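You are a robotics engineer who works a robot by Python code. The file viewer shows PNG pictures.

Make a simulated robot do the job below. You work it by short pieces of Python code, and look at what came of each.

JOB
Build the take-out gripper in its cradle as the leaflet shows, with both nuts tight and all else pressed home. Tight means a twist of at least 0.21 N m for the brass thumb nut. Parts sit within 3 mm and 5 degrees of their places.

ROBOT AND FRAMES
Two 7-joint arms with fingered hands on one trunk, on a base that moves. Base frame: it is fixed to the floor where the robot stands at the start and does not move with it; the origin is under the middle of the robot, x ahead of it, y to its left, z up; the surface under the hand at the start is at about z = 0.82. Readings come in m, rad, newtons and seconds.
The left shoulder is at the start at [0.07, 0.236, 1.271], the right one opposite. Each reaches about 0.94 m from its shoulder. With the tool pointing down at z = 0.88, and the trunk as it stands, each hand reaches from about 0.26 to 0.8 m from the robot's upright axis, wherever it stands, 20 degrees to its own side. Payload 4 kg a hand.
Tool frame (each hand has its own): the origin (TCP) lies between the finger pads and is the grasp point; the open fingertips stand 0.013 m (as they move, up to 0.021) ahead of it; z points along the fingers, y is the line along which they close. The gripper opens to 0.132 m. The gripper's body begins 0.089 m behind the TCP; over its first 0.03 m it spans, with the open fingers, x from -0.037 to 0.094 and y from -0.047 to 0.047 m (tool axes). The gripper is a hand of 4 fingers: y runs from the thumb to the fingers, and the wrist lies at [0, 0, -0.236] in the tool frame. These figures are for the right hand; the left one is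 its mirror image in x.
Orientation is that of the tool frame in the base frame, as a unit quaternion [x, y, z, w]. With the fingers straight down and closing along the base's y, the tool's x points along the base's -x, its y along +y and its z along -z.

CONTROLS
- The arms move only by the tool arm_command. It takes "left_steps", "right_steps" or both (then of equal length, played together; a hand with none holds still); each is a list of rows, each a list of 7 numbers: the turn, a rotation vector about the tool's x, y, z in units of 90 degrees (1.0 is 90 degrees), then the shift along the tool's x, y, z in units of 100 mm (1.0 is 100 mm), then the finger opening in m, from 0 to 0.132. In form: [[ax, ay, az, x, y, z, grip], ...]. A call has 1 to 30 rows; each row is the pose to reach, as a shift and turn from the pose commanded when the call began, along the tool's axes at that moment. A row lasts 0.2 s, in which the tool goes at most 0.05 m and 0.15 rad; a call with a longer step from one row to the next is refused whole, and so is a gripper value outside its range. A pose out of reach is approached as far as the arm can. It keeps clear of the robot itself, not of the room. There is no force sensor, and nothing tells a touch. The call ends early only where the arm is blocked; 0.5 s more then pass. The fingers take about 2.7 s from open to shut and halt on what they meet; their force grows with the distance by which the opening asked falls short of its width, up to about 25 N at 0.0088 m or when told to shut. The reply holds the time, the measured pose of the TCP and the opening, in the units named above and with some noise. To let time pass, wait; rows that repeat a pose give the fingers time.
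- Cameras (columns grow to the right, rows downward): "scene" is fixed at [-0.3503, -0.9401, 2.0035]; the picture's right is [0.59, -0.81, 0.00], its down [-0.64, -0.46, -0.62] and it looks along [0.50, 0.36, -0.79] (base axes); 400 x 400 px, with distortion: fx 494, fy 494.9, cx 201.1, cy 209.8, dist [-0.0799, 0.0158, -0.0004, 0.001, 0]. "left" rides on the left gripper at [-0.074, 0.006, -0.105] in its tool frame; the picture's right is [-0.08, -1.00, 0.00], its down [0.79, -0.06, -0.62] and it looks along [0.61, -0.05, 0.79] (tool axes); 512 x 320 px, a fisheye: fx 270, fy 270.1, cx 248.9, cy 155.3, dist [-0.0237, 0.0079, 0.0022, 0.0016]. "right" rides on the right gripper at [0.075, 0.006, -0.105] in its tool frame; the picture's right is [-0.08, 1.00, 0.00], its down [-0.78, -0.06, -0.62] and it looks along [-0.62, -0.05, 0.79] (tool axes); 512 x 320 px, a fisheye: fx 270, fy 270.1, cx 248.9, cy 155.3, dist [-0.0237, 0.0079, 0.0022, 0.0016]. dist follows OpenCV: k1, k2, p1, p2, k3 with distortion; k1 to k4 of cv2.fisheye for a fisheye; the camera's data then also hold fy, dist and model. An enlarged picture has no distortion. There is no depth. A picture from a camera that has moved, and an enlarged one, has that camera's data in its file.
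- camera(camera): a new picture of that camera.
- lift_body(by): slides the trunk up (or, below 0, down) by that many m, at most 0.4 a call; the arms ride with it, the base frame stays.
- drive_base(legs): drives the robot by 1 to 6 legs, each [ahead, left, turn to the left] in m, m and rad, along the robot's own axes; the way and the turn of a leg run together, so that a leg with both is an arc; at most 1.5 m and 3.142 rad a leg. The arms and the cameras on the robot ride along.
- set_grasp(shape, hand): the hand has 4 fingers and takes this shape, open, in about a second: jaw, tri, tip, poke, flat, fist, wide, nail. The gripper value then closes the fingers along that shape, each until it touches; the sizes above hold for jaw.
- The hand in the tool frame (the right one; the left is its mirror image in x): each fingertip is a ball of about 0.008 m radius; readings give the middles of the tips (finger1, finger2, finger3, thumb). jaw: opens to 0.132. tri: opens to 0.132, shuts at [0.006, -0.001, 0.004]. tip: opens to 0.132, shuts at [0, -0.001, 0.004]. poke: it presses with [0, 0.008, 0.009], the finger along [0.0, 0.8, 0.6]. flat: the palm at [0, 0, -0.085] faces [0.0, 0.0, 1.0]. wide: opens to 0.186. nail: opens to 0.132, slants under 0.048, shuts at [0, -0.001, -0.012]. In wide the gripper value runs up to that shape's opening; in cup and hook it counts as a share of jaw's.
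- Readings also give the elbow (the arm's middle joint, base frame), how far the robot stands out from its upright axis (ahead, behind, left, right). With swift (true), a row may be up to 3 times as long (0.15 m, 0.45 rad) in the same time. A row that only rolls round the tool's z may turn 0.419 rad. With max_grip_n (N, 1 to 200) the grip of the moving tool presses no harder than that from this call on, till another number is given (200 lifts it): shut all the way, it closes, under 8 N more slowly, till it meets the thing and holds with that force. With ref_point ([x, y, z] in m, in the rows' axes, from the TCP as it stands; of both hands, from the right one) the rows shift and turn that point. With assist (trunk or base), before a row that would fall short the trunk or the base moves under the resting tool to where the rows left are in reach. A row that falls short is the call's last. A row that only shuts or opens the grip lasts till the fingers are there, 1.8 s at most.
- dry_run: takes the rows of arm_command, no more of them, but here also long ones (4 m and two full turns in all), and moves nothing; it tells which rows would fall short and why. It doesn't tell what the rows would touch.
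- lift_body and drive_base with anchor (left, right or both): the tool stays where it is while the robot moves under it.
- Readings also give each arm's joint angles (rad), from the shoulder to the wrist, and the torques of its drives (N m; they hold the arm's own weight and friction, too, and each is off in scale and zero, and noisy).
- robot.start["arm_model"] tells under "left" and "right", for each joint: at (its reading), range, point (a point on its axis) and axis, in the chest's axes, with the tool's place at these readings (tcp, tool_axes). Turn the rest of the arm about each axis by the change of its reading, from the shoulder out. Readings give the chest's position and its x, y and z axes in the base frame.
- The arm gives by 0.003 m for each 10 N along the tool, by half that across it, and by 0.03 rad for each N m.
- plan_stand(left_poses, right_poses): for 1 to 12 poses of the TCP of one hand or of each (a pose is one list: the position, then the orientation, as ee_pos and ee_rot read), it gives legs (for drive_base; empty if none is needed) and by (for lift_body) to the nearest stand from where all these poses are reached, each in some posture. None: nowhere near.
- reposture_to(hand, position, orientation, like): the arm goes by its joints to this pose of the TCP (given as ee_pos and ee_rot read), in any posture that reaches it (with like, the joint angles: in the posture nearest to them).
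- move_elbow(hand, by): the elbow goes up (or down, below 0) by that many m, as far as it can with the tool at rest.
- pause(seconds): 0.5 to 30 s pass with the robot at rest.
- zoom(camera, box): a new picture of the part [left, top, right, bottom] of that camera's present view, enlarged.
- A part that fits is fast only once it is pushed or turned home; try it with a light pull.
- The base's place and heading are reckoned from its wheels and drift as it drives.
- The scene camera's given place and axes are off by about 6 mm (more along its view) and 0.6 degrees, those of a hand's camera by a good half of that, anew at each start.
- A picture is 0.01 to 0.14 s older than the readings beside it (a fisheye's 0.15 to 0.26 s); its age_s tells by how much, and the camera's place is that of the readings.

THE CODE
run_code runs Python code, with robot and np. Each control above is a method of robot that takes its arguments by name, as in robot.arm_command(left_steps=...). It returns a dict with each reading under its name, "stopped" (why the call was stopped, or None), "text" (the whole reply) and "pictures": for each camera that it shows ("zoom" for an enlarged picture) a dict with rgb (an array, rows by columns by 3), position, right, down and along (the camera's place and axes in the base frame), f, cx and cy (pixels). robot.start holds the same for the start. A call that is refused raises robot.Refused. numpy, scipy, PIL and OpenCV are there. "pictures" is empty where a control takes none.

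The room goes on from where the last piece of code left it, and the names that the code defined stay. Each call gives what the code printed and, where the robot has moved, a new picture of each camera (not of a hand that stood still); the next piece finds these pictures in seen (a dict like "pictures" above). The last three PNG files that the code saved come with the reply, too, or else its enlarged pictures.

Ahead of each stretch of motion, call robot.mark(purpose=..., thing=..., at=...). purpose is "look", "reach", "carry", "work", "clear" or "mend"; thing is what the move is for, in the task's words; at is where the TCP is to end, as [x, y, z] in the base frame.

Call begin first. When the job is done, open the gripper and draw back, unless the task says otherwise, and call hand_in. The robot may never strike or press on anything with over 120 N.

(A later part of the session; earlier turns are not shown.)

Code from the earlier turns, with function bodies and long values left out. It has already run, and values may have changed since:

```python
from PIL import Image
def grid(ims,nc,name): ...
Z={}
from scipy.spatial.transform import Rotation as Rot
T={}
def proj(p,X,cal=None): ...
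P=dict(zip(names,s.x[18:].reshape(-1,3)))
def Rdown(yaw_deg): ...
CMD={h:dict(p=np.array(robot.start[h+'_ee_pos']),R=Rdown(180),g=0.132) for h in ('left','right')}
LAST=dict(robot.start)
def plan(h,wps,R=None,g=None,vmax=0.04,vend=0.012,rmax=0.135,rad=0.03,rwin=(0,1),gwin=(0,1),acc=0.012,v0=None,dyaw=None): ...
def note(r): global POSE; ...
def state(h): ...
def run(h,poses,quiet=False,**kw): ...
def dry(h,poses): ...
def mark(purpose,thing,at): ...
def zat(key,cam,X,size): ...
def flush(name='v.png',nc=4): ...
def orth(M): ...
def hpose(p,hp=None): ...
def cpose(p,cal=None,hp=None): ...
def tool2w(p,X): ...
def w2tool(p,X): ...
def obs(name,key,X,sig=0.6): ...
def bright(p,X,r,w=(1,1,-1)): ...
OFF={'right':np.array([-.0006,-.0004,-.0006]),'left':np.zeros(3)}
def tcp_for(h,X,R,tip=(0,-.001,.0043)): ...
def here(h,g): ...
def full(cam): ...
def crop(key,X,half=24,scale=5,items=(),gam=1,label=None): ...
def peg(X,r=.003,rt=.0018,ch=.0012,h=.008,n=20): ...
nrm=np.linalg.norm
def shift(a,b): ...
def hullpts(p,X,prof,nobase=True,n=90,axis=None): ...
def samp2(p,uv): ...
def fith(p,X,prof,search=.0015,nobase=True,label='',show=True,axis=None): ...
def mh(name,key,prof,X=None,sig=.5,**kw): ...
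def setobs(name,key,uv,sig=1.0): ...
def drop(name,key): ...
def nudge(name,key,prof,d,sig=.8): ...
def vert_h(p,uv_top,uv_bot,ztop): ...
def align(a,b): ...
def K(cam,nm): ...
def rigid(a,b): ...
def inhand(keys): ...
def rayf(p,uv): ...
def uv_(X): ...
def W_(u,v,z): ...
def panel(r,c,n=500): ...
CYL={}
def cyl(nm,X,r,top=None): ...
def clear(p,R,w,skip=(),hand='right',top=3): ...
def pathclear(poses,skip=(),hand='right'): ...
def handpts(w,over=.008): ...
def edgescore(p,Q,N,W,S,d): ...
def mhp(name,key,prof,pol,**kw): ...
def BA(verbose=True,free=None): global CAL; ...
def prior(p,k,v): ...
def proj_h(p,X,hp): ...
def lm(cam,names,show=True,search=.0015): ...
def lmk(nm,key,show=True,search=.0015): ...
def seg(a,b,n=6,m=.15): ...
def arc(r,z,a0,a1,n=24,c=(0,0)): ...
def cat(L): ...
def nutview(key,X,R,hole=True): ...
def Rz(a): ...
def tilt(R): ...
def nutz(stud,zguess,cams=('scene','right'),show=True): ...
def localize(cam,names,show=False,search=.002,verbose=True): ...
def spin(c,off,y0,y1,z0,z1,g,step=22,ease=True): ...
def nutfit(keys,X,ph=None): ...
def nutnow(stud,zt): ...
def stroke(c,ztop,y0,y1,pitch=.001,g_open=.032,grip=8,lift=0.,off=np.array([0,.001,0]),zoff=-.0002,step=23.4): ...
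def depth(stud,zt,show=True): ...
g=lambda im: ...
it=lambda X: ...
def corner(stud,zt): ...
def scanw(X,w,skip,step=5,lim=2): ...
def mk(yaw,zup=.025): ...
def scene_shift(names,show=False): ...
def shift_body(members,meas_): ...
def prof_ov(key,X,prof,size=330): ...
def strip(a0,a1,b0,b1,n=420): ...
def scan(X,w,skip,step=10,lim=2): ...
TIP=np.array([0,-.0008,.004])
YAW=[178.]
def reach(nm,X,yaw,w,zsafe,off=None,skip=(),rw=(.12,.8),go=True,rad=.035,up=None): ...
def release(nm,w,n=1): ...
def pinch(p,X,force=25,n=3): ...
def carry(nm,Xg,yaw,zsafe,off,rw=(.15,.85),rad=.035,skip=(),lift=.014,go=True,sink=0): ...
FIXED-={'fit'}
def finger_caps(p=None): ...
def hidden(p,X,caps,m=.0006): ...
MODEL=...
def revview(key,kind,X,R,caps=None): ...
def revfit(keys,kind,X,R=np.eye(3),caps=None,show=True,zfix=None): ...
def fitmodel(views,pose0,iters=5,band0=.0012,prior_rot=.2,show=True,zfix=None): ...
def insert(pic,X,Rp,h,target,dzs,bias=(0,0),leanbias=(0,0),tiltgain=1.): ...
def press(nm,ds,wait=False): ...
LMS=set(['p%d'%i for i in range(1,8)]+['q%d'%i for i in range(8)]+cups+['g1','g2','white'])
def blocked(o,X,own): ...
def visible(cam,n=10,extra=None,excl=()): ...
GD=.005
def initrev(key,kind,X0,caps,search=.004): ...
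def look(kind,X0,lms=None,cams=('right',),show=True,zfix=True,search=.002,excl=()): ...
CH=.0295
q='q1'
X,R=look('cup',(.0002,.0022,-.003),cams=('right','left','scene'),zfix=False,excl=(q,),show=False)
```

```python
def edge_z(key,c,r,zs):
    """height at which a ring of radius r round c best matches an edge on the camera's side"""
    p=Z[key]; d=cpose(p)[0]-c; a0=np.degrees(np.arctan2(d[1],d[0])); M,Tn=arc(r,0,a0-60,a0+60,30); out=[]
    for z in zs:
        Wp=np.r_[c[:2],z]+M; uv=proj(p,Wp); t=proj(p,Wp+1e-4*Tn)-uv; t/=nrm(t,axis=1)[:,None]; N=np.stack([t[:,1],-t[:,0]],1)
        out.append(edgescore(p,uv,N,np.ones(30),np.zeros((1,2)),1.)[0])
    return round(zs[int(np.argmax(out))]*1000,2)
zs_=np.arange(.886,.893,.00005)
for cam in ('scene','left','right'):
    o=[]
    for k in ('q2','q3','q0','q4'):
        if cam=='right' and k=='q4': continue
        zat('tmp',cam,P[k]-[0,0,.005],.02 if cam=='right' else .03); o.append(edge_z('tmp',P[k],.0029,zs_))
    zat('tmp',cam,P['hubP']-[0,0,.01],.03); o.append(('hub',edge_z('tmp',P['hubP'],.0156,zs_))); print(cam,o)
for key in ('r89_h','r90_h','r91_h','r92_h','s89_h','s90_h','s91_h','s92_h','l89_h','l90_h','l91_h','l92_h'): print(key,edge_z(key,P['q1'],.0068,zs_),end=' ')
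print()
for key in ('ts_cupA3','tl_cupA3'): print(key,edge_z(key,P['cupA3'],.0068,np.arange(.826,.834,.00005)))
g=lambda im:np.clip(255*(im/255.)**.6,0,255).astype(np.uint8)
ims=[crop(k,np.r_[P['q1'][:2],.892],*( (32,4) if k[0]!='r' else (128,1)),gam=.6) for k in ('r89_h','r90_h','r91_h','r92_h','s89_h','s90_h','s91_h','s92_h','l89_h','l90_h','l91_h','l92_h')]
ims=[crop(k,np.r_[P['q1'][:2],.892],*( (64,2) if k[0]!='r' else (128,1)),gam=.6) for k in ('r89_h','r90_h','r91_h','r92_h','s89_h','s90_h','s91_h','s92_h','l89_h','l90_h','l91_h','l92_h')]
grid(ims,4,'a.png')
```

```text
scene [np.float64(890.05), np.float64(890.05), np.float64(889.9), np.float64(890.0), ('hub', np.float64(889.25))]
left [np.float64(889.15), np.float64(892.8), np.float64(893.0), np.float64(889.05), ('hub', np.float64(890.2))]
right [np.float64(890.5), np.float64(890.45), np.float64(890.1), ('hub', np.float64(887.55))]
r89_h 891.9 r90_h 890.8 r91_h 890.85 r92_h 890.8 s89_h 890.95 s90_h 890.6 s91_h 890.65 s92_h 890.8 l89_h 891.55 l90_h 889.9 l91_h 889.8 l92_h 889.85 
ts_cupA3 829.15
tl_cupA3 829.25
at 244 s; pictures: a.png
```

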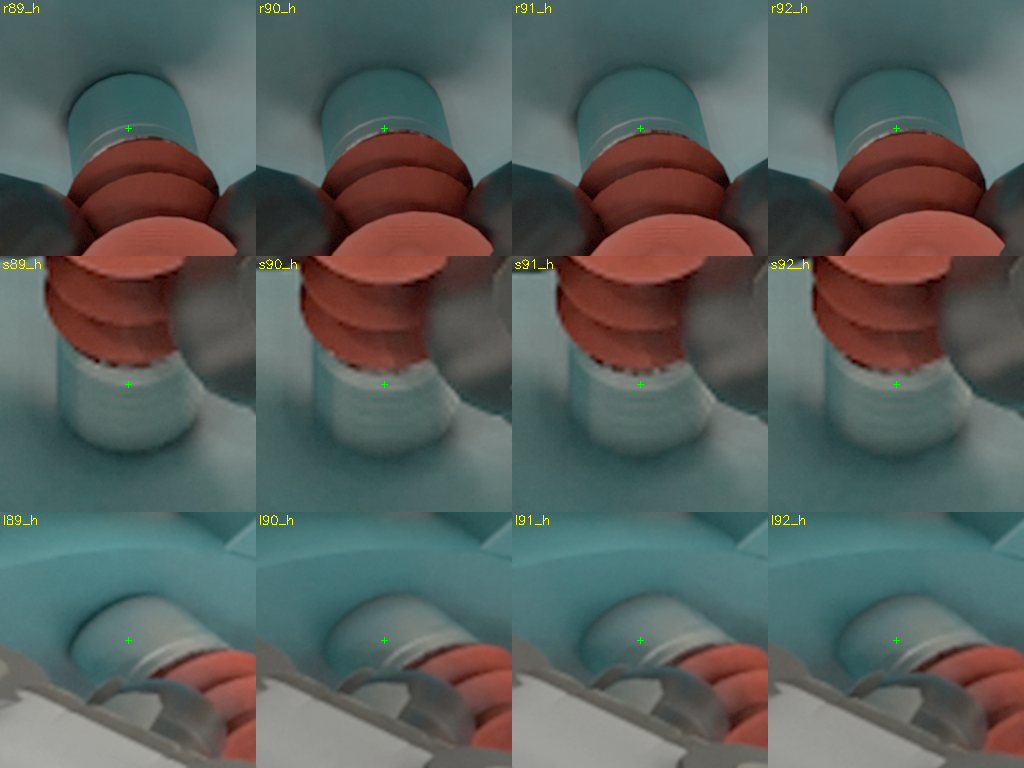

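```python
MODEL['cup'].update(near=[(.0068,-.0301)],side=[(.0068,-.021,-.029)],h=.0302); CH=.0302; CYL['disc']=(0,0,59,890)
TILT=[5.5]
def Rg(yaw): return Rdown(yaw)@Rot.from_euler('x',-TILT[0],degrees=True).as_matrix()
def reach(nm,X,yaw,w,zsafe,off=None,skip=(),rw=(.12,.8),go=True,rad=.035,up=None,side=0.,gw=(.1,.6)):
    h='right'; R=Rg(yaw); p0=CMD[h]['p'].copy()
    if off is not None: OFF[h]=np.array(off,float)
    tg=tcp_for(h,X,R,tip=TIP); s=CMD[h]['R'][:,1]*side
    pl=plan(h,([p0+s+[0,0,.004]] if side else [])+[np.r_[(p0+s)[:2],up or zsafe],np.r_[tg[:2],zsafe],tg],R,w,rwin=rw,gwin=gw,rmax=.14,rad=rad,vend=.005,v0=.004,vmax=.04,acc=.009,dyaw=yaw-YAW[0])
    pathclear([(p+OFF[h],R_,g) for p,R_,g in pl[1:]],skip)
    if not go: dry(h,pl); return pl
    mark('reach',nm,tg); r=run(h,pl); YAW[0]=yaw; return r
def carry(nm,Xg,yaw,zsafe,off,rw=(.15,.85),rad=.035,skip=(),go=True,sink=0,w=.014):
    h='right'; R=Rg(yaw); p0=CMD[h]['p'].copy(); OFF[h]=np.array(off,float); tg=tcp_for(h,Xg,R,tip=TIP)
    pl=plan(h,[np.r_[p0[:2],zsafe],np.r_[tg[:2],zsafe],tg],R,rwin=rw,rmax=.14,rad=rad,vend=.004,v0=.003,vmax=.04,acc=.008,dyaw=yaw-YAW[0])
    pathclear([(p+OFF[h],R_,w) for p,R_,g in pl[1:]],skip)
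    if not go: dry(h,pl); return pl
    mark('carry',nm,tg-[0,0,sink]); r=run(h,pl,quiet=True); YAW[0]=yaw
    r=robot.pause(seconds=0.5); note(r); state(h); print(r['right_fingertips']); return r
def placed(q,r=8.4,top=920.2): cyl('c'+q,P[q],r,top); CYL.pop(q,None); LMS.discard(q)
def fetch(nm,part,yaw,gd,w=.026,zs=.955,off=(-.0015,-.0017,.001),side=.002,force=25,rw=(.15,.8),skip=()):
    G=P[part]-[0,0,gd]; r=reach(nm,G,yaw,w,zs,off=off,skip=(part,)+tuple(skip),side=side,rw=rw,gw=(.2,.6))
    if r.get('stopped'): raise RuntimeError('stopped')
    lms=visible('right'); lms=lms if part in lms else lms+[part]
    localize('right',lms,search=.003); p=Z[K('right',part)]; e=(w2tool(p,G)-TIP)*1000; print('grip point off centre',np.round(e,1))
    if nrm(e)>4 or K('right',part) not in dict(T[part]): raise RuntimeError('look first')
    pinch(p,G,force); CYL.pop(part); LMS.discard(part)
placed(q); TIP=np.array([0,.0008,.004])
release('suction cup',.026)
fetch('suction cup','cupA2',210,GD)
q='q5'; r=carry('suction cup',P[q]+[0,0,.004+CH-GD],195,.975,(-.0003,-.001,0),sink=.013,skip=(q,))
X,R=look('cup',(0,.002,-.002),cams=('right','left','scene'),zfix=False,excl=(q,)); print('foot-peg',(X-R[:,2]*CH-P[q])*1000); flush('a.png',3)
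```

```text
t=245.6 right pos [ 0.3116 -0.4897  0.9195] meas-cmd mm [ 0.4 -2.1  1.5] rot err deg [-0.07  0.04  0.17] yaw -174.9 w 0.0262
   q [1.428, 1.665, -1.915, 1.984, -1.086, -0.08, 0.182] tau [5.67, 3.09, 7.59, 2.26, -0.02, -0.02, 0.1]
[[0.0231, 0.0958, -0.0067], [0.0008, 0.0212, 0.0048], [-0.0231, 0.0991, -0.0081], [-0.0006, -0.022, 0.0034]]
path clearance [(('cq1', 11.2), 0), (('cupB3', 13.2), 11), (('cupB2', 16.2), 10)] of 12
t=248.7 right pos [ 0.493  -0.3451  0.8576] meas-cmd mm [ 1.7 -1.   0.3] rot err deg [ 0.14 -0.24 -0.19] yaw -150.2 w 0.0263
   q [1.349, 0.937, -1.885, 1.545, -1.061, -0.026, 0.075] tau [16.97, 3.46, 8.32, 2.13, 0.08, -0.11, 0.17]
('right', 94) true-cmd [ 0.7 -2.1  1.5] mrad [ 2.2 -2.2 -2.5] res mm {'cupA3': np.float64(0.03), 'cupA4': np.float64(0.14), 'cupA2': np.float64(0.07), 'cupB3': np.float64(0.12), 'cupB4': np.float64(0.03), 'cupB1': np.float64(0.02)}
grip point off centre [1.7 1.4 0.7]
t=250.7 right pos [ 0.4906 -0.345   0.8573] meas-cmd mm [ 1.5 -1.3  0.5] rot err deg [ 0.14 -0.24 -0.19] yaw -150.2 w 0.0143
   q [1.347, 0.944, -1.885, 1.555, -1.061, -0.03, 0.079] tau [16.4, 3.24, 7.98, 1.94, -0.05, -0.02, 0.15]
shift [-2.2  0.4 -0.5] [[0.0234, 0.0835, 0.0014], [-0.0003, 0.0126, 0.0042], [-0.0229, 0.0852, 0.0013], [0.0004, -0.0133, 0.0019]]
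path clearance [(('cupA3', 21.7), 0), (('q4', 23.4), 14), (('fitPb', 27.3), 13)] of 15
t=254.9 right pos [ 0.2218 -0.49    0.9322] meas-cmd mm [ 0.2 -0.7  0.1] rot err deg [-0.22  0.28  0.09] yaw -164.9 w 0.0143
   q [1.395, 1.908, -1.901, 2.173, -1.129, -0.134, -0.061] tau [1.69, 4.22, 7.15, 3.12, -0.08, -0.1, 0.11]
[[0.0221, 0.0804, 0.0038], [-0.0003, 0.0126, 0.0042], [-0.0228, 0.0777, 0.0045], [0.0004, -0.0133, 0.0019]]
landmarks ['q4', 'p7', 'q0', 'white', 'cupA4', 'cupA3', 'cupB4', 'cupB3', 'cupB2'] true-cmd [ 0.1 -0.8 -0. ]
  hand camera alone [ 222.8 -489.8  934.3] [ 1.3 -1.1]
top [ 222.4 -489.8  935. ] in tool [-0.7  0.5 -2.9] lean [ 1.3 -1.2]
foot-peg [0.6759 0.0351 5.7726]
at 255 s; pictures: scene, right, a.png
```

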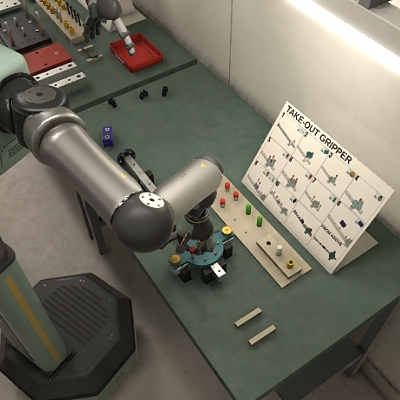

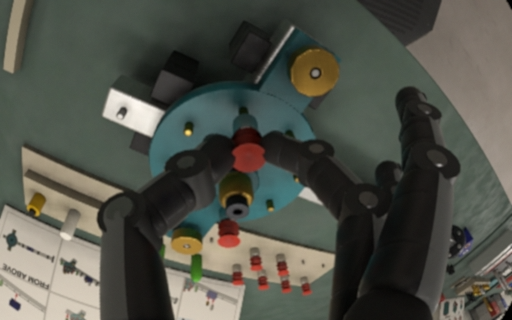

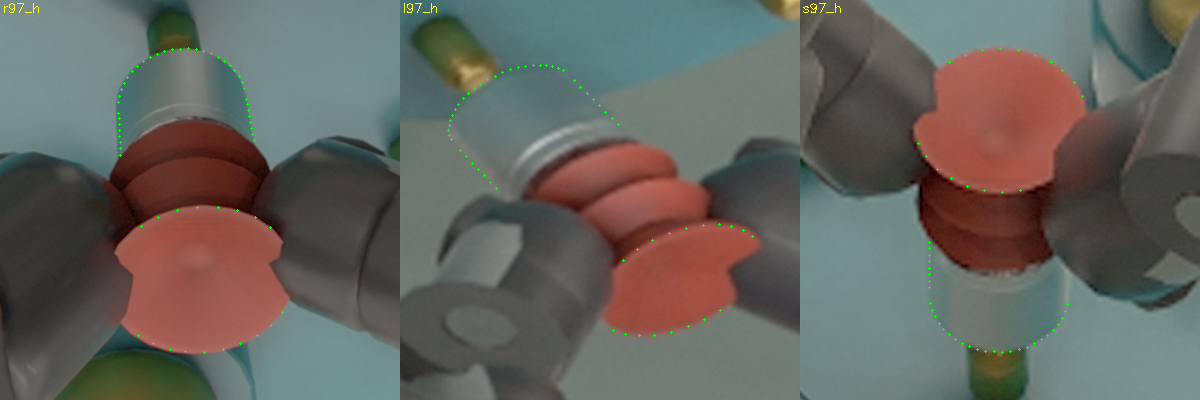

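```python
def seat(nm,X,R,h,target,depth,pr=(1.5,3,4.5,6,6),tiltgain=1.,**kw):
    """feed the part's lower end depth m past target, check that nothing stopped it early, press"""
    gap=((X-R[:,2]*h)[2]-target[2])*1000; z_free=(np.array(LAST['right_ee_pos'])-CMD['right']['p'])[2]*1000; tot=gap+depth*1000+.3
    ds=[min(.8,gap*.2),gap*.55,gap-.5,gap+1.2]; ds+=list(np.linspace(ds[-1],tot,max(2,int(np.ceil((tot-ds[-1])/2.2)))+1)[1:])
    r=insert(Z[K('right','h')],X,R,h,target,ds,tiltgain=tiltgain,**kw); give=(np.array(LAST['right_ee_pos'])-CMD['right']['p'])[2]*1000-z_free; print('give %.1f mm'%give)
    if give>3.6 or r.get('stopped'): raise RuntimeError('held up early')
    r=press(nm,pr); print('give %.1f mm'%((np.array(LAST['right_ee_pos'])-CMD['right']['p'])[2]*1000-z_free))
def check(kind,Xt,target,h,cams=('right','left','scene'),excl=()):
    X,R=look(kind,Xt,cams=cams,zfix=False,excl=excl); print('foot-seat',np.round((X-R[:,2]*h-target)*1000,1)); return X,R
seat('suction cup',X,R,CH,P[q],.009)
check('cup',(-.0005,.001,-.0035),P[q]-[0,0,.009],CH,excl=(q,)); flush('a.png',3)
```

```text
correct [-0.68 -0.04  0.  ] turn [-1.2 -1.3  0. ]
t=256.7 right pos [ 0.2207 -0.4899  0.9186] meas-cmd mm [ 0.4 -1.1  1.5] rot err deg [-0.01  0.31 -0.2 ] yaw -165.2 w 0.0144
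   q [1.375, 1.904, -1.948, 2.171, -1.049, -0.183, -0.075] tau [1.52, 3.98, 7.2, 2.47, 0.14, -0.37, 0.15]
give 1.5 mm
t=257.8 right pos [ 0.2206 -0.4911  0.9156] meas-cmd mm [ 0.3 -2.3  4.5] rot err deg [-0.11  0.18  0.02] yaw -165.0 w 0.0148
   q [1.37, 1.901, -1.955, 2.166, -1.037, -0.185, -0.08] tau [0.13, 3.6, 5.31, 1.73, -0.04, -0.36, 0.09]
[[0.0221, 0.0804, 0.0038], [-0.0003, 0.0126, 0.0042], [-0.0228, 0.0777, 0.0045], [0.0004, -0.0133, 0.0019]]
give 4.5 mm
landmarks ['p7', 'q0', 'white', 'cupA4', 'cupA3', 'cupB4', 'cupB3', 'cupB2'] true-cmd [ 0.1 -1.2  4.9]
  hand camera alone [ 221.1 -489.4  919.6] [-0.3  0.1]
top [ 220.9 -489.3  920. ] in tool [-0.7  0.9 -3.9] lean [-0.3  0. ]
foot-seat [-0.  -0.1 -0.3]
at 258 s; pictures: scene, right, a.png
```

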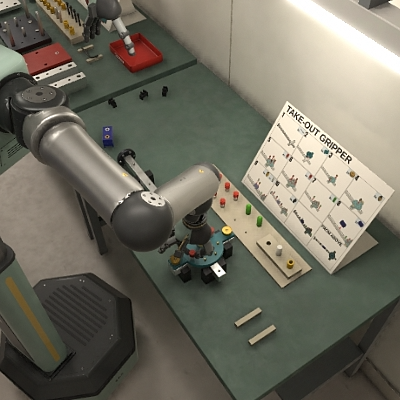

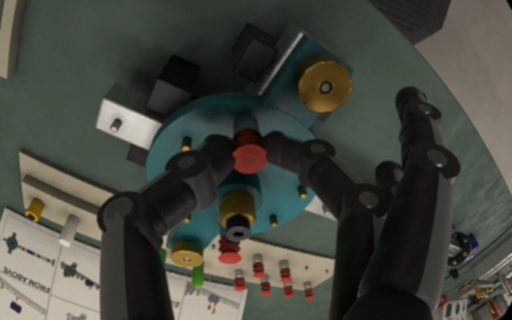

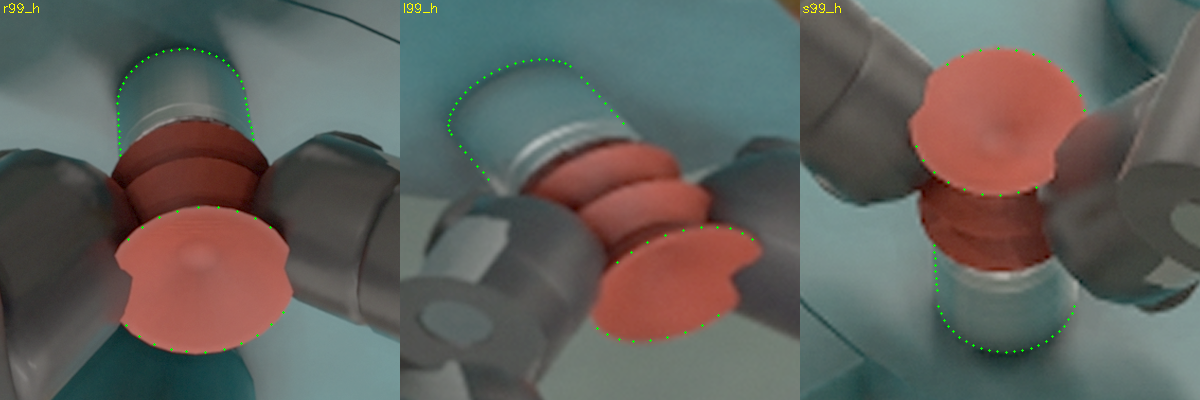

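```python
def release(nm,w,up=0.,n=1):
    p=CMD['right']['p']+[0,0,up]; R=CMD['right']['R']; mark('clear',nm,p)
    r=run('right',([(p,R,CMD['right']['g'])] if up else [])+[(p,R,w)]*n,quiet=True); print('open',r['right_gripper_width'],r['right_fingertips']); return r
def hover_cup(q,yaw,cams=('right','left','scene'),off=(0,-.001,0),zs=.975):
    r=carry('suction cup',P[q]+[0,0,.003+CH-GD-.001],yaw,zs,off,sink=.012,skip=(q,))
    X,R=look('cup',(0,.001,-.0027),cams=cams,zfix=False,excl=(q,)); print('foot-peg',np.round((X-R[:,2]*CH-P[q])*1000,2)); flush('a.png',3); return X,R
placed(q); release('suction cup',.026,up=.0045)
fetch('suction cup','cupA4',215,GD,off=(0,-.0015,.001),side=.001)
q='q7'; X,R=hover_cup(q,230)
```

```text
open 0.0273 [[0.0227, 0.094, -0.005], [0.0002, 0.0206, 0.0057], [-0.0229, 0.0949, -0.0072], [-0.0004, -0.0208, 0.0032]]
path clearance [(('cq5', 10.8), 0), (('cupB4', 11.3), 11), (('fitP', 13.7), 2)] of 12
t=262.6 right pos [ 0.4562 -0.4291  0.8576] meas-cmd mm [-1.9 -1.2  0.3] rot err deg [ 0.3   0.29 -0.16] yaw -145.2 w 0.0245
   q [1.342, 1.117, -1.89, 1.546, -1.063, 0.009, -0.185] tau [15.0, 4.06, 8.06, 1.92, -0.03, -0.11, 0.11]
('right', 101) true-cmd [-2.2 -1.2  0. ] mrad [ 4.4  5.5 -2.2] res mm {'cupA4': np.float64(0.13), 'g1': np.float64(0.11), 'cupA3': np.float64(0.07), 'cupB3': np.float64(0.12), 'cupB2': np.float64(0.09), 'cupB1': np.float64(0.1)}
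grip point off centre [-1.6 -1.4 -1.1]
t=264.6 right pos [ 0.4589 -0.4298  0.8588] meas-cmd mm [-1.4 -1.6  0.5] rot err deg [ 0.3   0.29 -0.16] yaw -145.2 w 0.0115
   q [1.344, 1.11, -1.888, 1.539, -1.065, 0.012, -0.187] tau [14.52, 3.7, 7.77, 1.51, -0.12, -0.11, 0.12]
shift [ 2.2 -0.3  1. ] [[0.0231, 0.0812, 0.0021], [0.0003, 0.012, 0.005], [-0.0232, 0.0846, 0.0017], [0.0001, -0.0143, 0.0037]]
path clearance [(('fitPb', 16.6), 11), (('fitP', 18.9), 10), (('cupB4', 20.9), 0)] of 12
t=268.1 right pos [ 0.2661 -0.4421  0.9298] meas-cmd mm [ 0.5  0.7 -0.3] rot err deg [-0.18  0.26  0.01] yaw -130.0 w 0.0116
   q [1.386, 1.682, -1.85, 2.203, -1.216, -0.166, -0.398] tau [5.54, 4.32, 6.92, 3.39, -0.21, -0.1, 0.19]
[[0.023, 0.0776, 0.0039], [0.0003, 0.012, 0.005], [-0.0229, 0.0782, 0.004], [0.0001, -0.0143, 0.0037]]
landmarks ['q6', 'q3', 'q2', 'p5', 'p4', 'p3', 'g2', 'g1'] true-cmd [ 0.8 -0.2  0. ]
  hand camera alone [ 266.2 -443.8  933. ] [ 1.3 -0.7]
top [ 266.2 -443.6  932.8] in tool [ 0.5 -0.  -2.6] lean [ 1.4 -0.5]
foot-peg [ 0.85 -0.25  3.53]
at 268 s; pictures: scene, right, a.png
```

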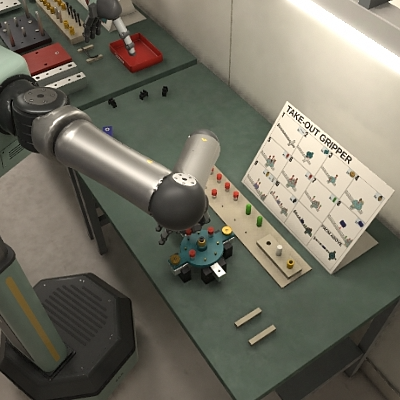

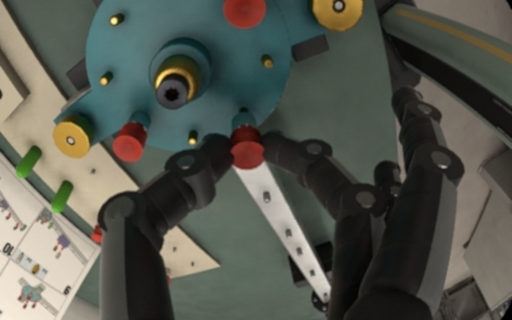

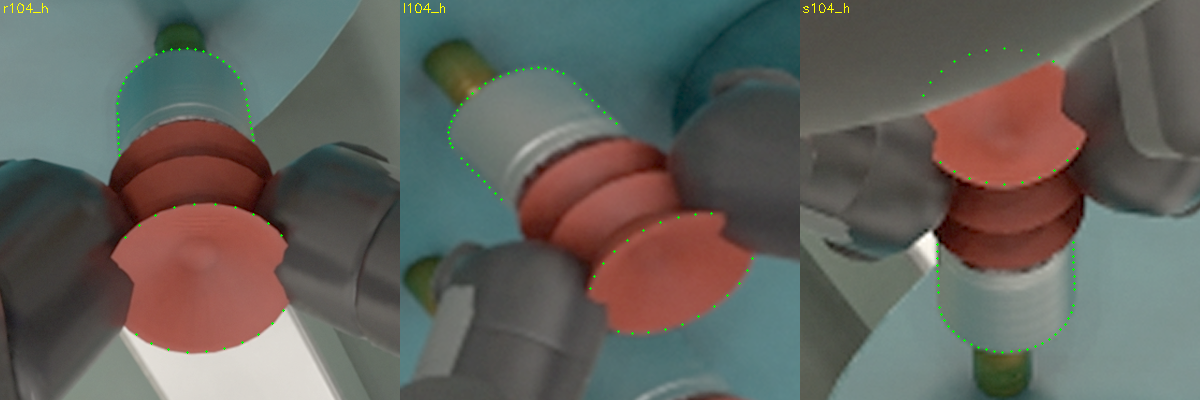

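```python
PR=(1.7,3.5,5.3,7,7)
seat('suction cup',X,R,CH,P[q],.009,pr=PR)
check('cup',(0,.0005,-.0035),P[q]-[0,0,.009],CH,excl=(q,)); flush('a.png',3)
```

```text
correct [-0.85  0.25  0.  ] turn [-0.5 -1.4  0. ]
t=270.1 right pos [ 0.2656 -0.442   0.9185] meas-cmd mm [1.5 0.3 1.2] rot err deg [ 0.26  0.2  -0.07] yaw -130.1 w 0.0116
   q [1.358, 1.688, -1.874, 2.201, -1.148, -0.204, -0.421] tau [4.56, 3.84, 7.2, 2.77, -0.08, -0.14, 0.12]
give 1.5 mm
t=271.2 right pos [ 0.2644 -0.4428  0.9155] meas-cmd mm [ 0.3 -0.5  5.2] rot err deg [0.21 0.05 0.08] yaw -129.9 w 0.0121
   q [1.351, 1.684, -1.878, 2.192, -1.138, -0.204, -0.429] tau [2.33, 3.71, 4.25, 1.67, -0.1, -0.22, 0.11]
[[0.023, 0.0776, 0.0039], [0.0, 0.0129, 0.0049], [-0.0229, 0.0782, 0.004], [-0.0002, -0.0139, 0.0008]]
give 5.5 mm
landmarks ['q6', 'q3', 'q2', 'p6', 'p5', 'p4', 'p3', 'g2', 'g1'] true-cmd [ 0.8 -0.6  6. ]
  hand camera alone [ 264.5 -443.1  919.9] [-0.6 -0.4]
top [ 264.3 -443.3  920.1] in tool [ 0.5  0.5 -3.8] lean [-0.7 -0.6]
foot-seat [ 0.   0.1 -0.1]
at 271 s; pictures: scene, right, a.png
```

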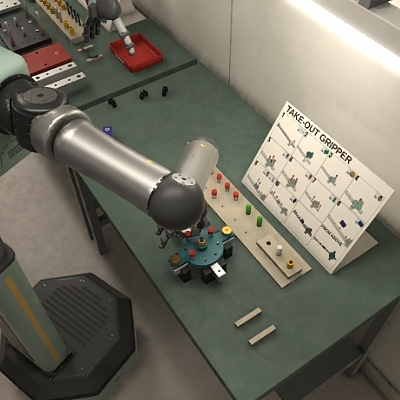

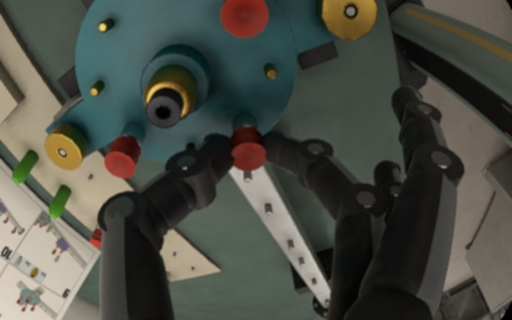

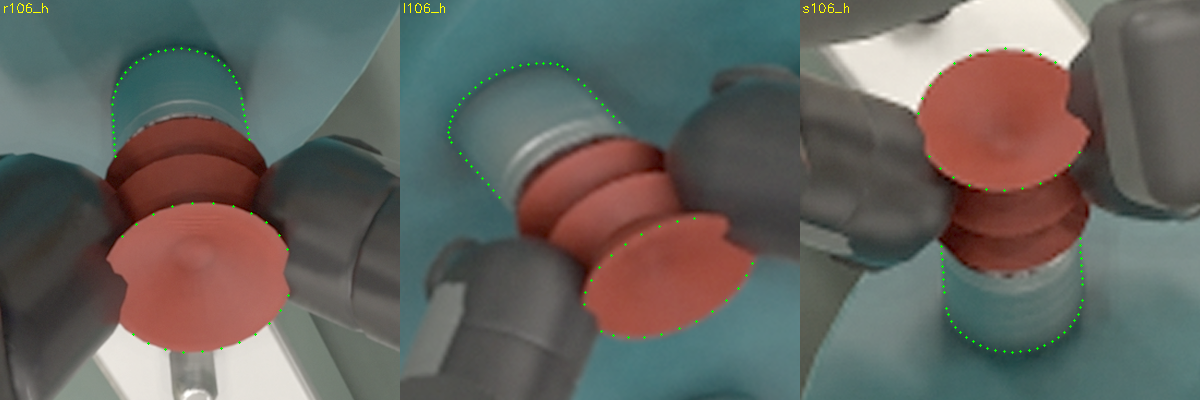

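```python
def placed(q):
    k='cupP'+q; P[k]=np.r_[P[q][:2],.9201]; cyl(k,P[k],8.4); CYL.pop(q,None); CYL.pop('c'+q,None); LMS.discard(q); LMS.add(k); FIXED.add(k)
for k in ('q1','q5','q7'): placed(k)
release('suction cup',.026,up=.0058); TILT[0]=4.5
fetch('suction cup','cupA3',285,GD,off=(-.001,-.0015,.0007),side=.001)
q='q3'; X,R=hover_cup(q,275)
```

```text
open 0.0275 [[0.0231, 0.1013, -0.0103], [0.0004, 0.021, 0.0054], [-0.0229, 0.1001, -0.0102], [0.0, -0.0223, 0.0042]]
path clearance [(('cupPq7', 9.3), 0), (('cupB3', 12.4), 12), (('cupB3', 15.0), 11)] of 13
t=276.3 right pos [ 0.4771 -0.3856  0.8569] meas-cmd mm [ 1.7 -0.8 -0.7] rot err deg [ 0.32  0.2  -0.13] yaw -75.1 w 0.0273
   q [1.379, 0.958, -1.932, 1.546, -1.121, -0.072, -1.243] tau [16.74, 2.96, 8.05, 1.94, -0.26, -0.23, 0.14]
('right', 108) true-cmd [ 0.1 -2.1 -0.7] mrad [ 5.3  3.9 -0.7] res mm {'cupB4': np.float64(0.07), 'cupB3': np.float64(0.06), 'cupA3': np.float64(0.05)}
grip point off centre [-0.8  1.  -1.4]
t=278.4 right pos [ 0.4756 -0.3853  0.859 ] meas-cmd mm [ 1.3 -1.  -0.1] rot err deg [ 0.32  0.2  -0.13] yaw -75.1 w 0.0136
   q [1.381, 0.963, -1.93, 1.557, -1.126, -0.075, -1.239] tau [16.1, 2.85, 7.4, 1.6, -0.22, -0.16, 0.09]
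shift [-1.1  0.6  1.4] [[0.0222, 0.0855, -0.0001], [-0.0002, 0.0146, 0.0041], [-0.0227, 0.0868, -0.0002], [-0.0002, -0.0129, 0.0029]]
path clearance [(('q2', 21.8), 13), (('cupB3', 23.7), 0), (('q2', 27.3), 12)] of 14
t=282.3 right pos [ 0.269  -0.5323  0.9302] meas-cmd mm [ 0.9 -0.6  0. ] rot err deg [0.11 0.29 0.27] yaw -84.7 w 0.0136
   q [1.623, 1.744, -2.046, 1.986, -1.265, -0.166, -1.438] tau [4.9, 0.35, 7.81, 2.41, -0.29, -0.17, 0.15]
[[0.0228, 0.0772, 0.0027], [-0.0002, 0.0146, 0.0041], [-0.0227, 0.0785, 0.0039], [-0.0002, -0.0129, 0.0029]]
landmarks ['p7', 'cupPq7', 'q6', 'p6', 'p5', 'cupB4', 'p4', 'cupB3', 'p3', 'cupB2'] true-cmd [ 0.3 -0.6  0.5]
  hand camera alone [ 267.7 -534.1  933.4] [ 0.5 -0.2]
top [ 267.6 -533.4  932.5] in tool [ 1.   1.  -1.8] lean [0.5 0.2]
foot-peg [ 0.38 -0.72  3.24]
at 282 s; pictures: scene, right, a.png
```

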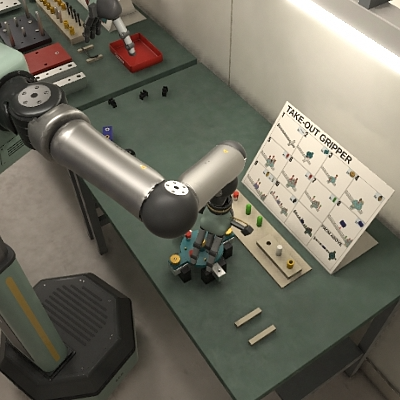

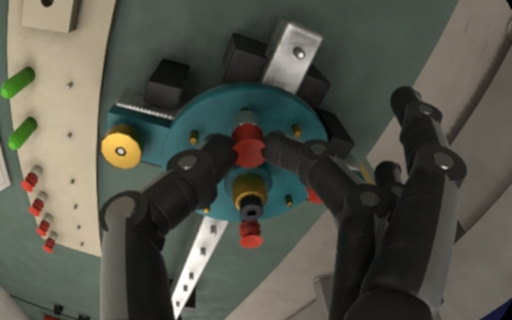

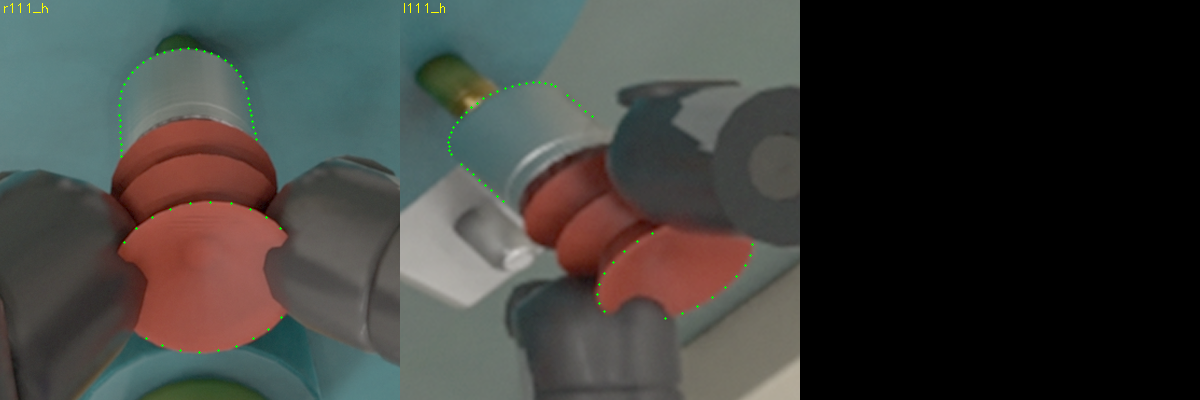

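```python
seat('suction cup',X,R,CH,P[q],.009,pr=PR)
check('cup',(0.0008,.001,-.003),P[q]-[0,0,.009],CH,excl=(q,)); flush('a.png',3); placed(q)
def scan(X,w,skip,step=10,lim=2):
    o=[]
    for yaw in range(0,360,step):
        R=Rg(yaw); c=clear(np.array(X)-R@TIP,R,w,skip,top=1)
        if c[0][1]>lim: o.append(f'{yaw}:{c[0][1]:.1f}')
    print(' '.join(o))
for i in (0,2,4,6): print('q',i,end='  '); scan(P['q%d'%i]+[0,0,.021-.0065],.022,('q%d'%i,),3,1)
for k in ('cupB1','cupB2','cupB3','cupB4'): print(k,end='  '); scan(P[k]-[0,0,.005],.026,(k,),10,4)
```

```text
correct [-0.38  0.72  0.  ] turn [ 0.2 -0.5  0. ]
t=284.1 right pos [ 0.266  -0.5322  0.9183] meas-cmd mm [-1.4 -1.2  0.7] rot err deg [0.09 0.18 0.18] yaw -84.8 w 0.0137
   q [1.6, 1.74, -2.072, 1.976, -1.203, -0.175, -1.454] tau [4.52, -0.24, 7.5, 2.33, -0.15, -0.17, 0.1]
give 0.6 mm
t=285.2 right pos [ 0.269  -0.5322  0.916 ] meas-cmd mm [ 1.6 -1.2  5.4] rot err deg [0.01 0.1  0.18] yaw -84.8 w 0.0149
   q [1.593, 1.731, -2.075, 1.967, -1.192, -0.175, -1.456] tau [2.08, -0.77, 4.13, 2.46, 0.49, 0.55, 0.09]
[[0.0228, 0.0772, 0.0027], [-0.0002, 0.0146, 0.0041], [-0.0227, 0.0785, 0.0039], [0.0, -0.0125, 0.0023]]
give 5.3 mm
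landmarks ['p7', 'cupPq7', 'q0', 'q6', 'p6', 'p5', 'cupB4', 'p4', 'cupB3', 'cupB2'] true-cmd [ 0.8 -0.5  6.4]
  hand camera alone [ 267.  -532.8  920.1] [ 0.3 -0.7]
top [ 267.1 -532.8  920.2] in tool [ 1.2  1.5 -3.1] lean [ 0.3 -0.6]
foot-seat [-0.1  0.2 -0.1]
q 0  105:1.7 108:3.0 111:1.9 162:2.3 165:3.3 168:1.9 291:2.8 294:2.4 297:1.1 336:1.4 339:2.8 342:3.4
q 2  15:1.8 18:3.2 21:2.4 72:2.4 75:3.3 78:1.9 201:3.1 204:3.0 207:1.6 246:1.6 249:3.0 252:3.3
q 4  111:2.9 114:3.1 117:1.8 159:2.4 162:3.2 285:1.7 288:3.1 291:2.7 342:1.7 345:3.2 348:1.8
q 6  21:3.0 24:2.3 69:2.1 72:3.3 195:1.8 198:3.2 201:1.8 252:1.6 255:3.0 258:1.9
cupB1  10:6.5 20:13.1 30:15.1 40:11.0 50:15.1 60:15.1 70:15.1 80:15.1 90:15.1 100:15.1 110:15.1 120:10.3 130:5.5 190:6.2 200:11.1 210:15.1 220:15.1 230:15.1 240:15.1 250:15.1 260:15.1 270:15.1 280:15.1 290:15.1 300:12.4 310:4.4
cupB2  10:6.2 70:6.8 80:15.1 90:15.1 100:15.1 110:15.1 120:10.4 130:5.5 190:6.2 200:11.2 210:15.1 220:15.1 230:15.1 240:15.1 250:15.1 260:15.1 270:15.1 280:15.1 290:15.1 300:10.4 310:4.4
cupB3  10:6.3 100:4.6 110:15.1 120:10.4 130:4.3 190:6.2 200:11.2 210:15.1 220:15.1 230:15.1 240:15.1 250:15.1 260:15.1 270:15.1 280:15.1 290:15.1 300:10.4 310:5.5
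cupB4  130:4.4 190:6.5 200:13.2 210:15.1 220:15.1 230:15.1 240:15.1 250:15.1 260:15.1 270:15.1 280:15.1 290:15.1 300:10.3
at 285 s; pictures: scene, right, a.png
```

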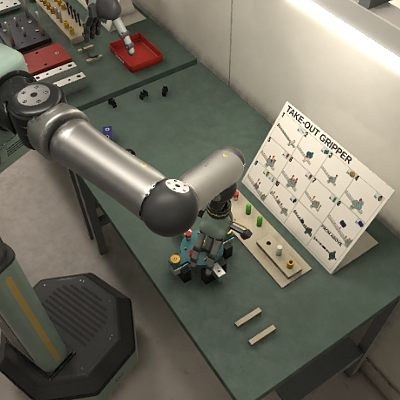

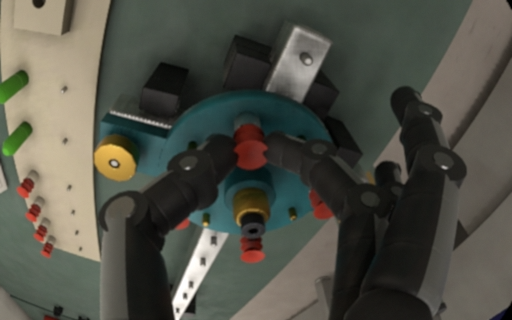

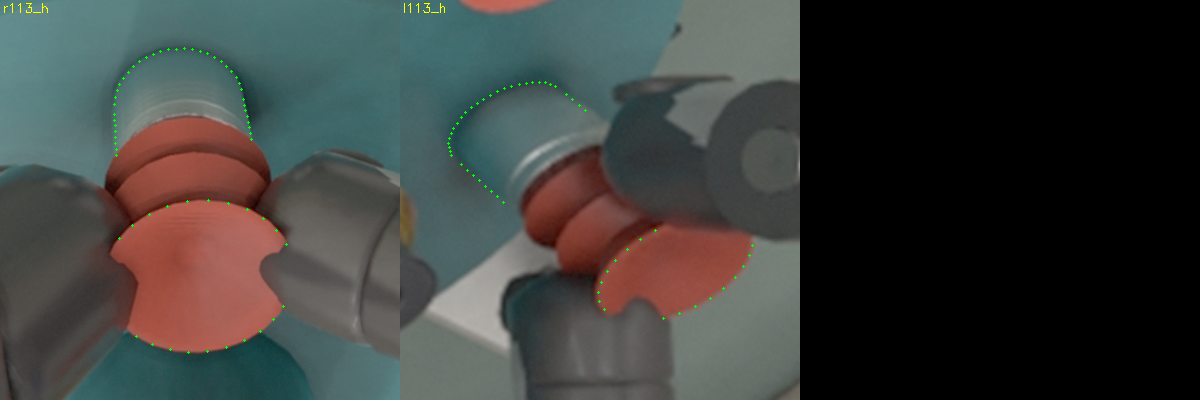

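```python
release('suction cup',.026,up=.006)
fetch('suction cup','cupB4',283,GD,off=(-.0005,-.0015,0),side=.001)
q='q4'; X,R=hover_cup(q,289)
```

```text
open 0.0254 [[0.0228, 0.0961, -0.0067], [0.0006, 0.0213, 0.0055], [-0.023, 0.0982, -0.0079], [0.0001, -0.0221, 0.0029]]
path clearance [(('cupPq3', 10.8), 0), (('tray', 15.1), 11), (('fitP', 18.7), 3)] of 12
t=289.9 right pos [ 0.5068 -0.4451  0.8584] meas-cmd mm [ 1.3 -0.7  0.1] rot err deg [-0.09  0.14 -0.32] yaw -77.3 w 0.0264
   q [1.433, 0.932, -2.035, 1.335, -1.07, 0.059, -1.36] tau [17.7, 3.28, 7.37, 0.55, -0.17, -0.27, 0.17]
('right', 115) true-cmd [-0.9 -1.2  1.2] mrad [-0.9  2.9 -2.8] res mm {'g1': np.float64(0.11), 'cupB4': np.float64(0.11), 'cupB3': np.float64(0.04), 'cupB2': np.float64(0.01)}
grip point off centre [ 0.4 -0.4  1.2]
t=292.0 right pos [ 0.5069 -0.4448  0.8578] meas-cmd mm [ 1.  -0.   0.6] rot err deg [ 0.11 -0.    0.16] yaw -76.8 w 0.0133
   q [1.433, 0.93, -2.035, 1.332, -1.068, 0.061, -1.368] tau [17.12, 2.53, 7.15, 0.75, -0.21, -0.2, 0.14]
shift [ 0.4 -0.3 -1.2] [[0.0229, 0.0879, -0.0001], [-0.0001, 0.0132, 0.0037], [-0.0234, 0.0841, 0.0018], [0.0003, -0.0139, 0.0032]]
path clearance [(('cupPq3', 7.6), 13), (('cupPq3', 10.9), 12), (('fitP', 20.8), 11)] of 14
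t=298.2 right pos [ 0.2367 -0.52    0.9305] meas-cmd mm [ 0.6 -0.8  0.3] rot err deg [ 0.05  0.28 -0.01] yaw -71.0 w 0.0133
   q [1.555, 1.822, -2.018, 2.098, -1.246, -0.229, -1.655] tau [2.77, 1.5, 7.5, 2.9, -0.28, -0.33, 0.15]
[[0.0227, 0.0891, -0.0009], [-0.0001, 0.0132, 0.0037], [-0.0236, 0.0776, 0.0044], [0.0003, -0.0139, 0.0032]]
landmarks ['cupPq3', 'p7', 'q2', 'cupPq5', 'cupPq1', 'q6'] true-cmd [ 0.7 -0.   0.3]
  hand camera alone [ 236.8 -519.8  933.2] [ 1.7 -0.1]
top [ 236.9 -519.7  933.2] in tool [ 0.5  0.3 -2.7] lean [1.9 0. ]
foot-peg [0.9  0.83 3.99]
at 298 s; pictures: scene, right, a.png
```

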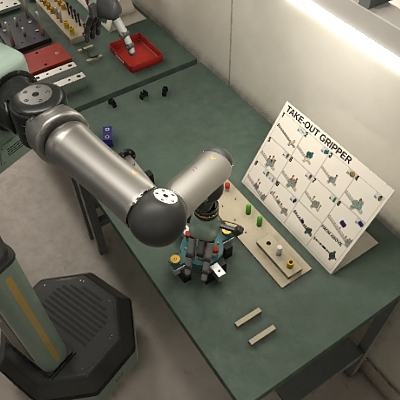

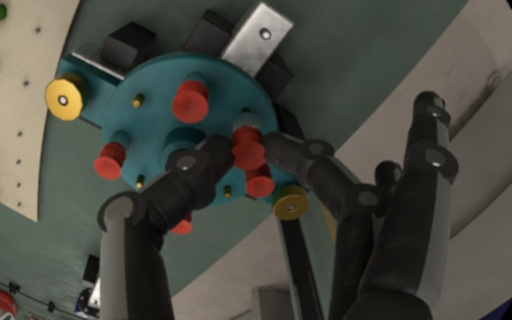

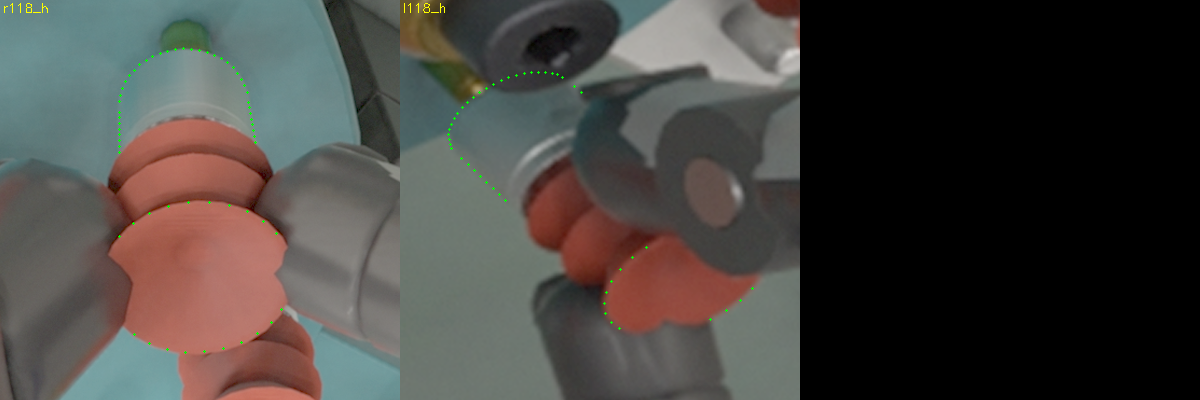

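```python
seat('suction cup',X,R,CH,P[q],.009,pr=PR)
check('cup',(0.0005,.0007,-.0035),P[q]-[0,0,.009],CH,excl=(q,)); flush('a.png',3); placed(q)
f=Z[K('right','h')]; o,Rt=hpose(f); print(clear(o+[0,0,.001],Rt,.022,('cupP'+q,)))
```

```text
correct [-0.9  -0.83  0.  ] turn [ 0.  -1.9  0. ]
t=300.1 right pos [ 0.2338 -0.5201  0.9193] meas-cmd mm [-0.4 -0.   2.4] rot err deg [ 0.01  0.22 -0.02] yaw -71.0 w 0.0133
   q [1.536, 1.847, -2.047, 2.098, -1.164, -0.257, -1.698] tau [1.36, 1.68, 6.44, 2.07, -0.55, -0.38, 0.1]
give 2.1 mm
t=301.1 right pos [ 0.2354 -0.5196  0.9151] meas-cmd mm [1.2 0.5 5.2] rot err deg [-0.15  0.2  -0.01] yaw -71.0 w 0.0141
   q [1.527, 1.833, -2.056, 2.086, -1.147, -0.258, -1.696] tau [-0.3, 0.99, 4.22, 1.25, 0.2, -0.4, 0.11]
[[0.0227, 0.0891, -0.0009], [-0.0001, 0.0132, 0.0037], [-0.0236, 0.0776, 0.0044], [-0.0002, -0.0133, 0.0021]]
give 4.9 mm
landmarks ['cupPq3', 'p7', 'q2', 'cupPq5', 'cupPq1', 'q6'] true-cmd [1.1 0.5 5.9]
  hand camera alone [ 234.8 -520.1  919.3] [-0.1 -0.4]
top [ 235.  -520.5  920.1] in tool [ 0.8  0.8 -4.3] lean [ 0.1 -0.6]
foot-seat [-0.   0.4 -0.2]
[('fitP', 3.2), ('fitPb', 3.2), ('cupPq3', 4.4)]
at 301 s; pictures: scene, right, a.png
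```

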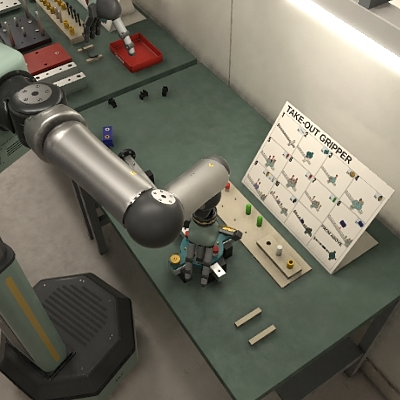

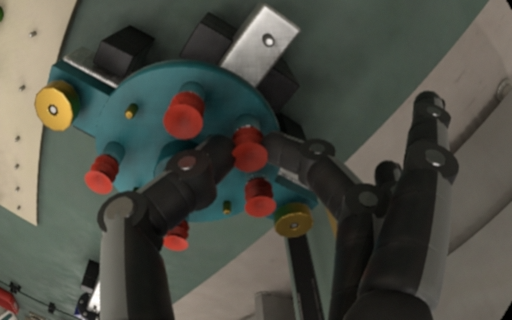

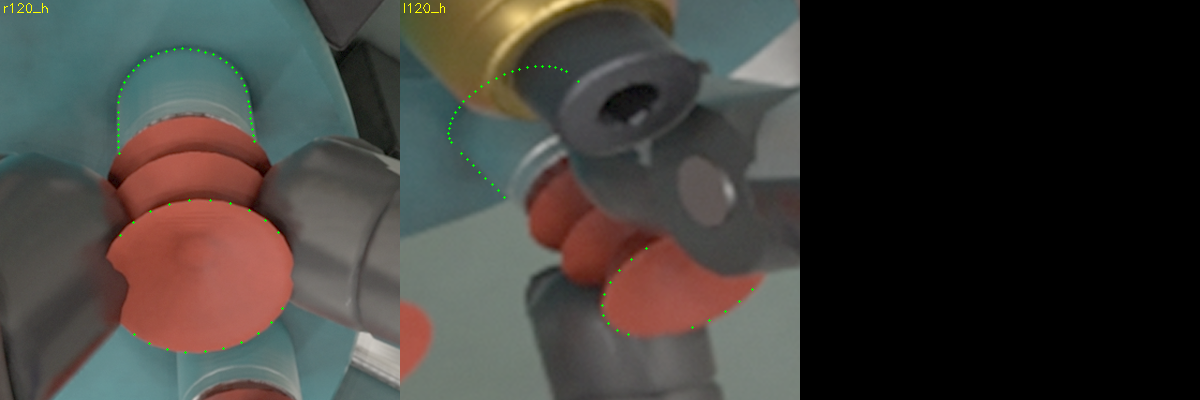

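```python
release('suction cup',.022,up=.0058)
fetch('suction cup','cupB3',265,GD,off=(-.0005,-.0015,.0005),side=.0008,zs=.962)
q='q6'; X,R=hover_cup(q,255)
```

```text
open 0.0216 [[0.0227, 0.0891, -0.0009], [-0.0001, 0.0163, 0.0042], [-0.0236, 0.0776, 0.0044], [0.0004, -0.0191, 0.0025]]
path clearance [(('cupPq4', 8.6), 0), (('tray', 15.1), 13), (('fitP', 20.9), 1)] of 14
t=306.2 right pos [ 0.523  -0.4041  0.8583] meas-cmd mm [ 1.5 -1.2  0.5] rot err deg [ 0.2  -0.05 -0.2 ] yaw -95.2 w 0.0257
   q [1.412, 0.864, -1.988, 1.321, -1.086, 0.068, -0.995] tau [17.94, 2.2, 7.22, 0.83, -0.22, -0.14, 0.09]
('right', 122) true-cmd [-0.  -1.1  0.2] mrad [ 2.5 -0.2 -3.4] res mm {'cupB2': np.float64(0.01), 'cupB1': np.float64(0.03), 'cupB3': np.float64(0.06)}
grip point off centre [ 0.5  0.5 -0.2]
t=307.9 right pos [ 0.5221 -0.4037  0.8578] meas-cmd mm [ 1.1 -0.4 -0.3] rot err deg [ 0.2  -0.05 -0.2 ] yaw -95.2 w 0.0143
   q [1.412, 0.866, -1.988, 1.321, -1.087, 0.068, -0.997] tau [17.91, 2.59, 7.43, 0.93, -0.18, -0.14, 0.11]
shift [-0.5 -0.4  0.3] [[0.023, 0.091, -0.0031], [-0.0005, 0.0123, 0.0043], [-0.0227, 0.0875, 0.0005], [0.0, -0.0143, 0.0022]]
path clearance [(('cupPq7', 7.5), 14), (('cupPq7', 10.6), 13), (('fitP', 19.2), 12)] of 15
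t=312.1 right pos [ 0.2339 -0.4582  0.9311] meas-cmd mm [-0.5 -1.7  1. ] rot err deg [-0.08  0.25 -0.2 ] yaw -105.2 w 0.0143
   q [1.515, 1.758, -2.042, 2.222, -1.199, -0.253, -0.894] tau [4.32, 1.45, 7.17, 3.09, -0.21, -0.11, 0.19]
[[0.0223, 0.0787, 0.003], [-0.0005, 0.0123, 0.0043], [-0.0234, 0.0838, 0.0021], [0.0, -0.0143, 0.0022]]
landmarks ['cupPq4', 'cupPq5', 'cupPq3', 'cupPq1', 'q2', 'q0', 'p4', 'p3', 'p2', 'cupB2'] true-cmd [ 0.2 -1.3  0.2]
  hand camera alone [ 235.2 -458.1  933.1] [ 2.2 -0.1]
top [ 235.3 -457.8  932.7] in tool [-0.1 -0.5 -2.4] lean [2.2 0.1]
foot-peg [ 0.79 -0.66  3.48]
at 312 s; pictures: scene, right, a.png
```

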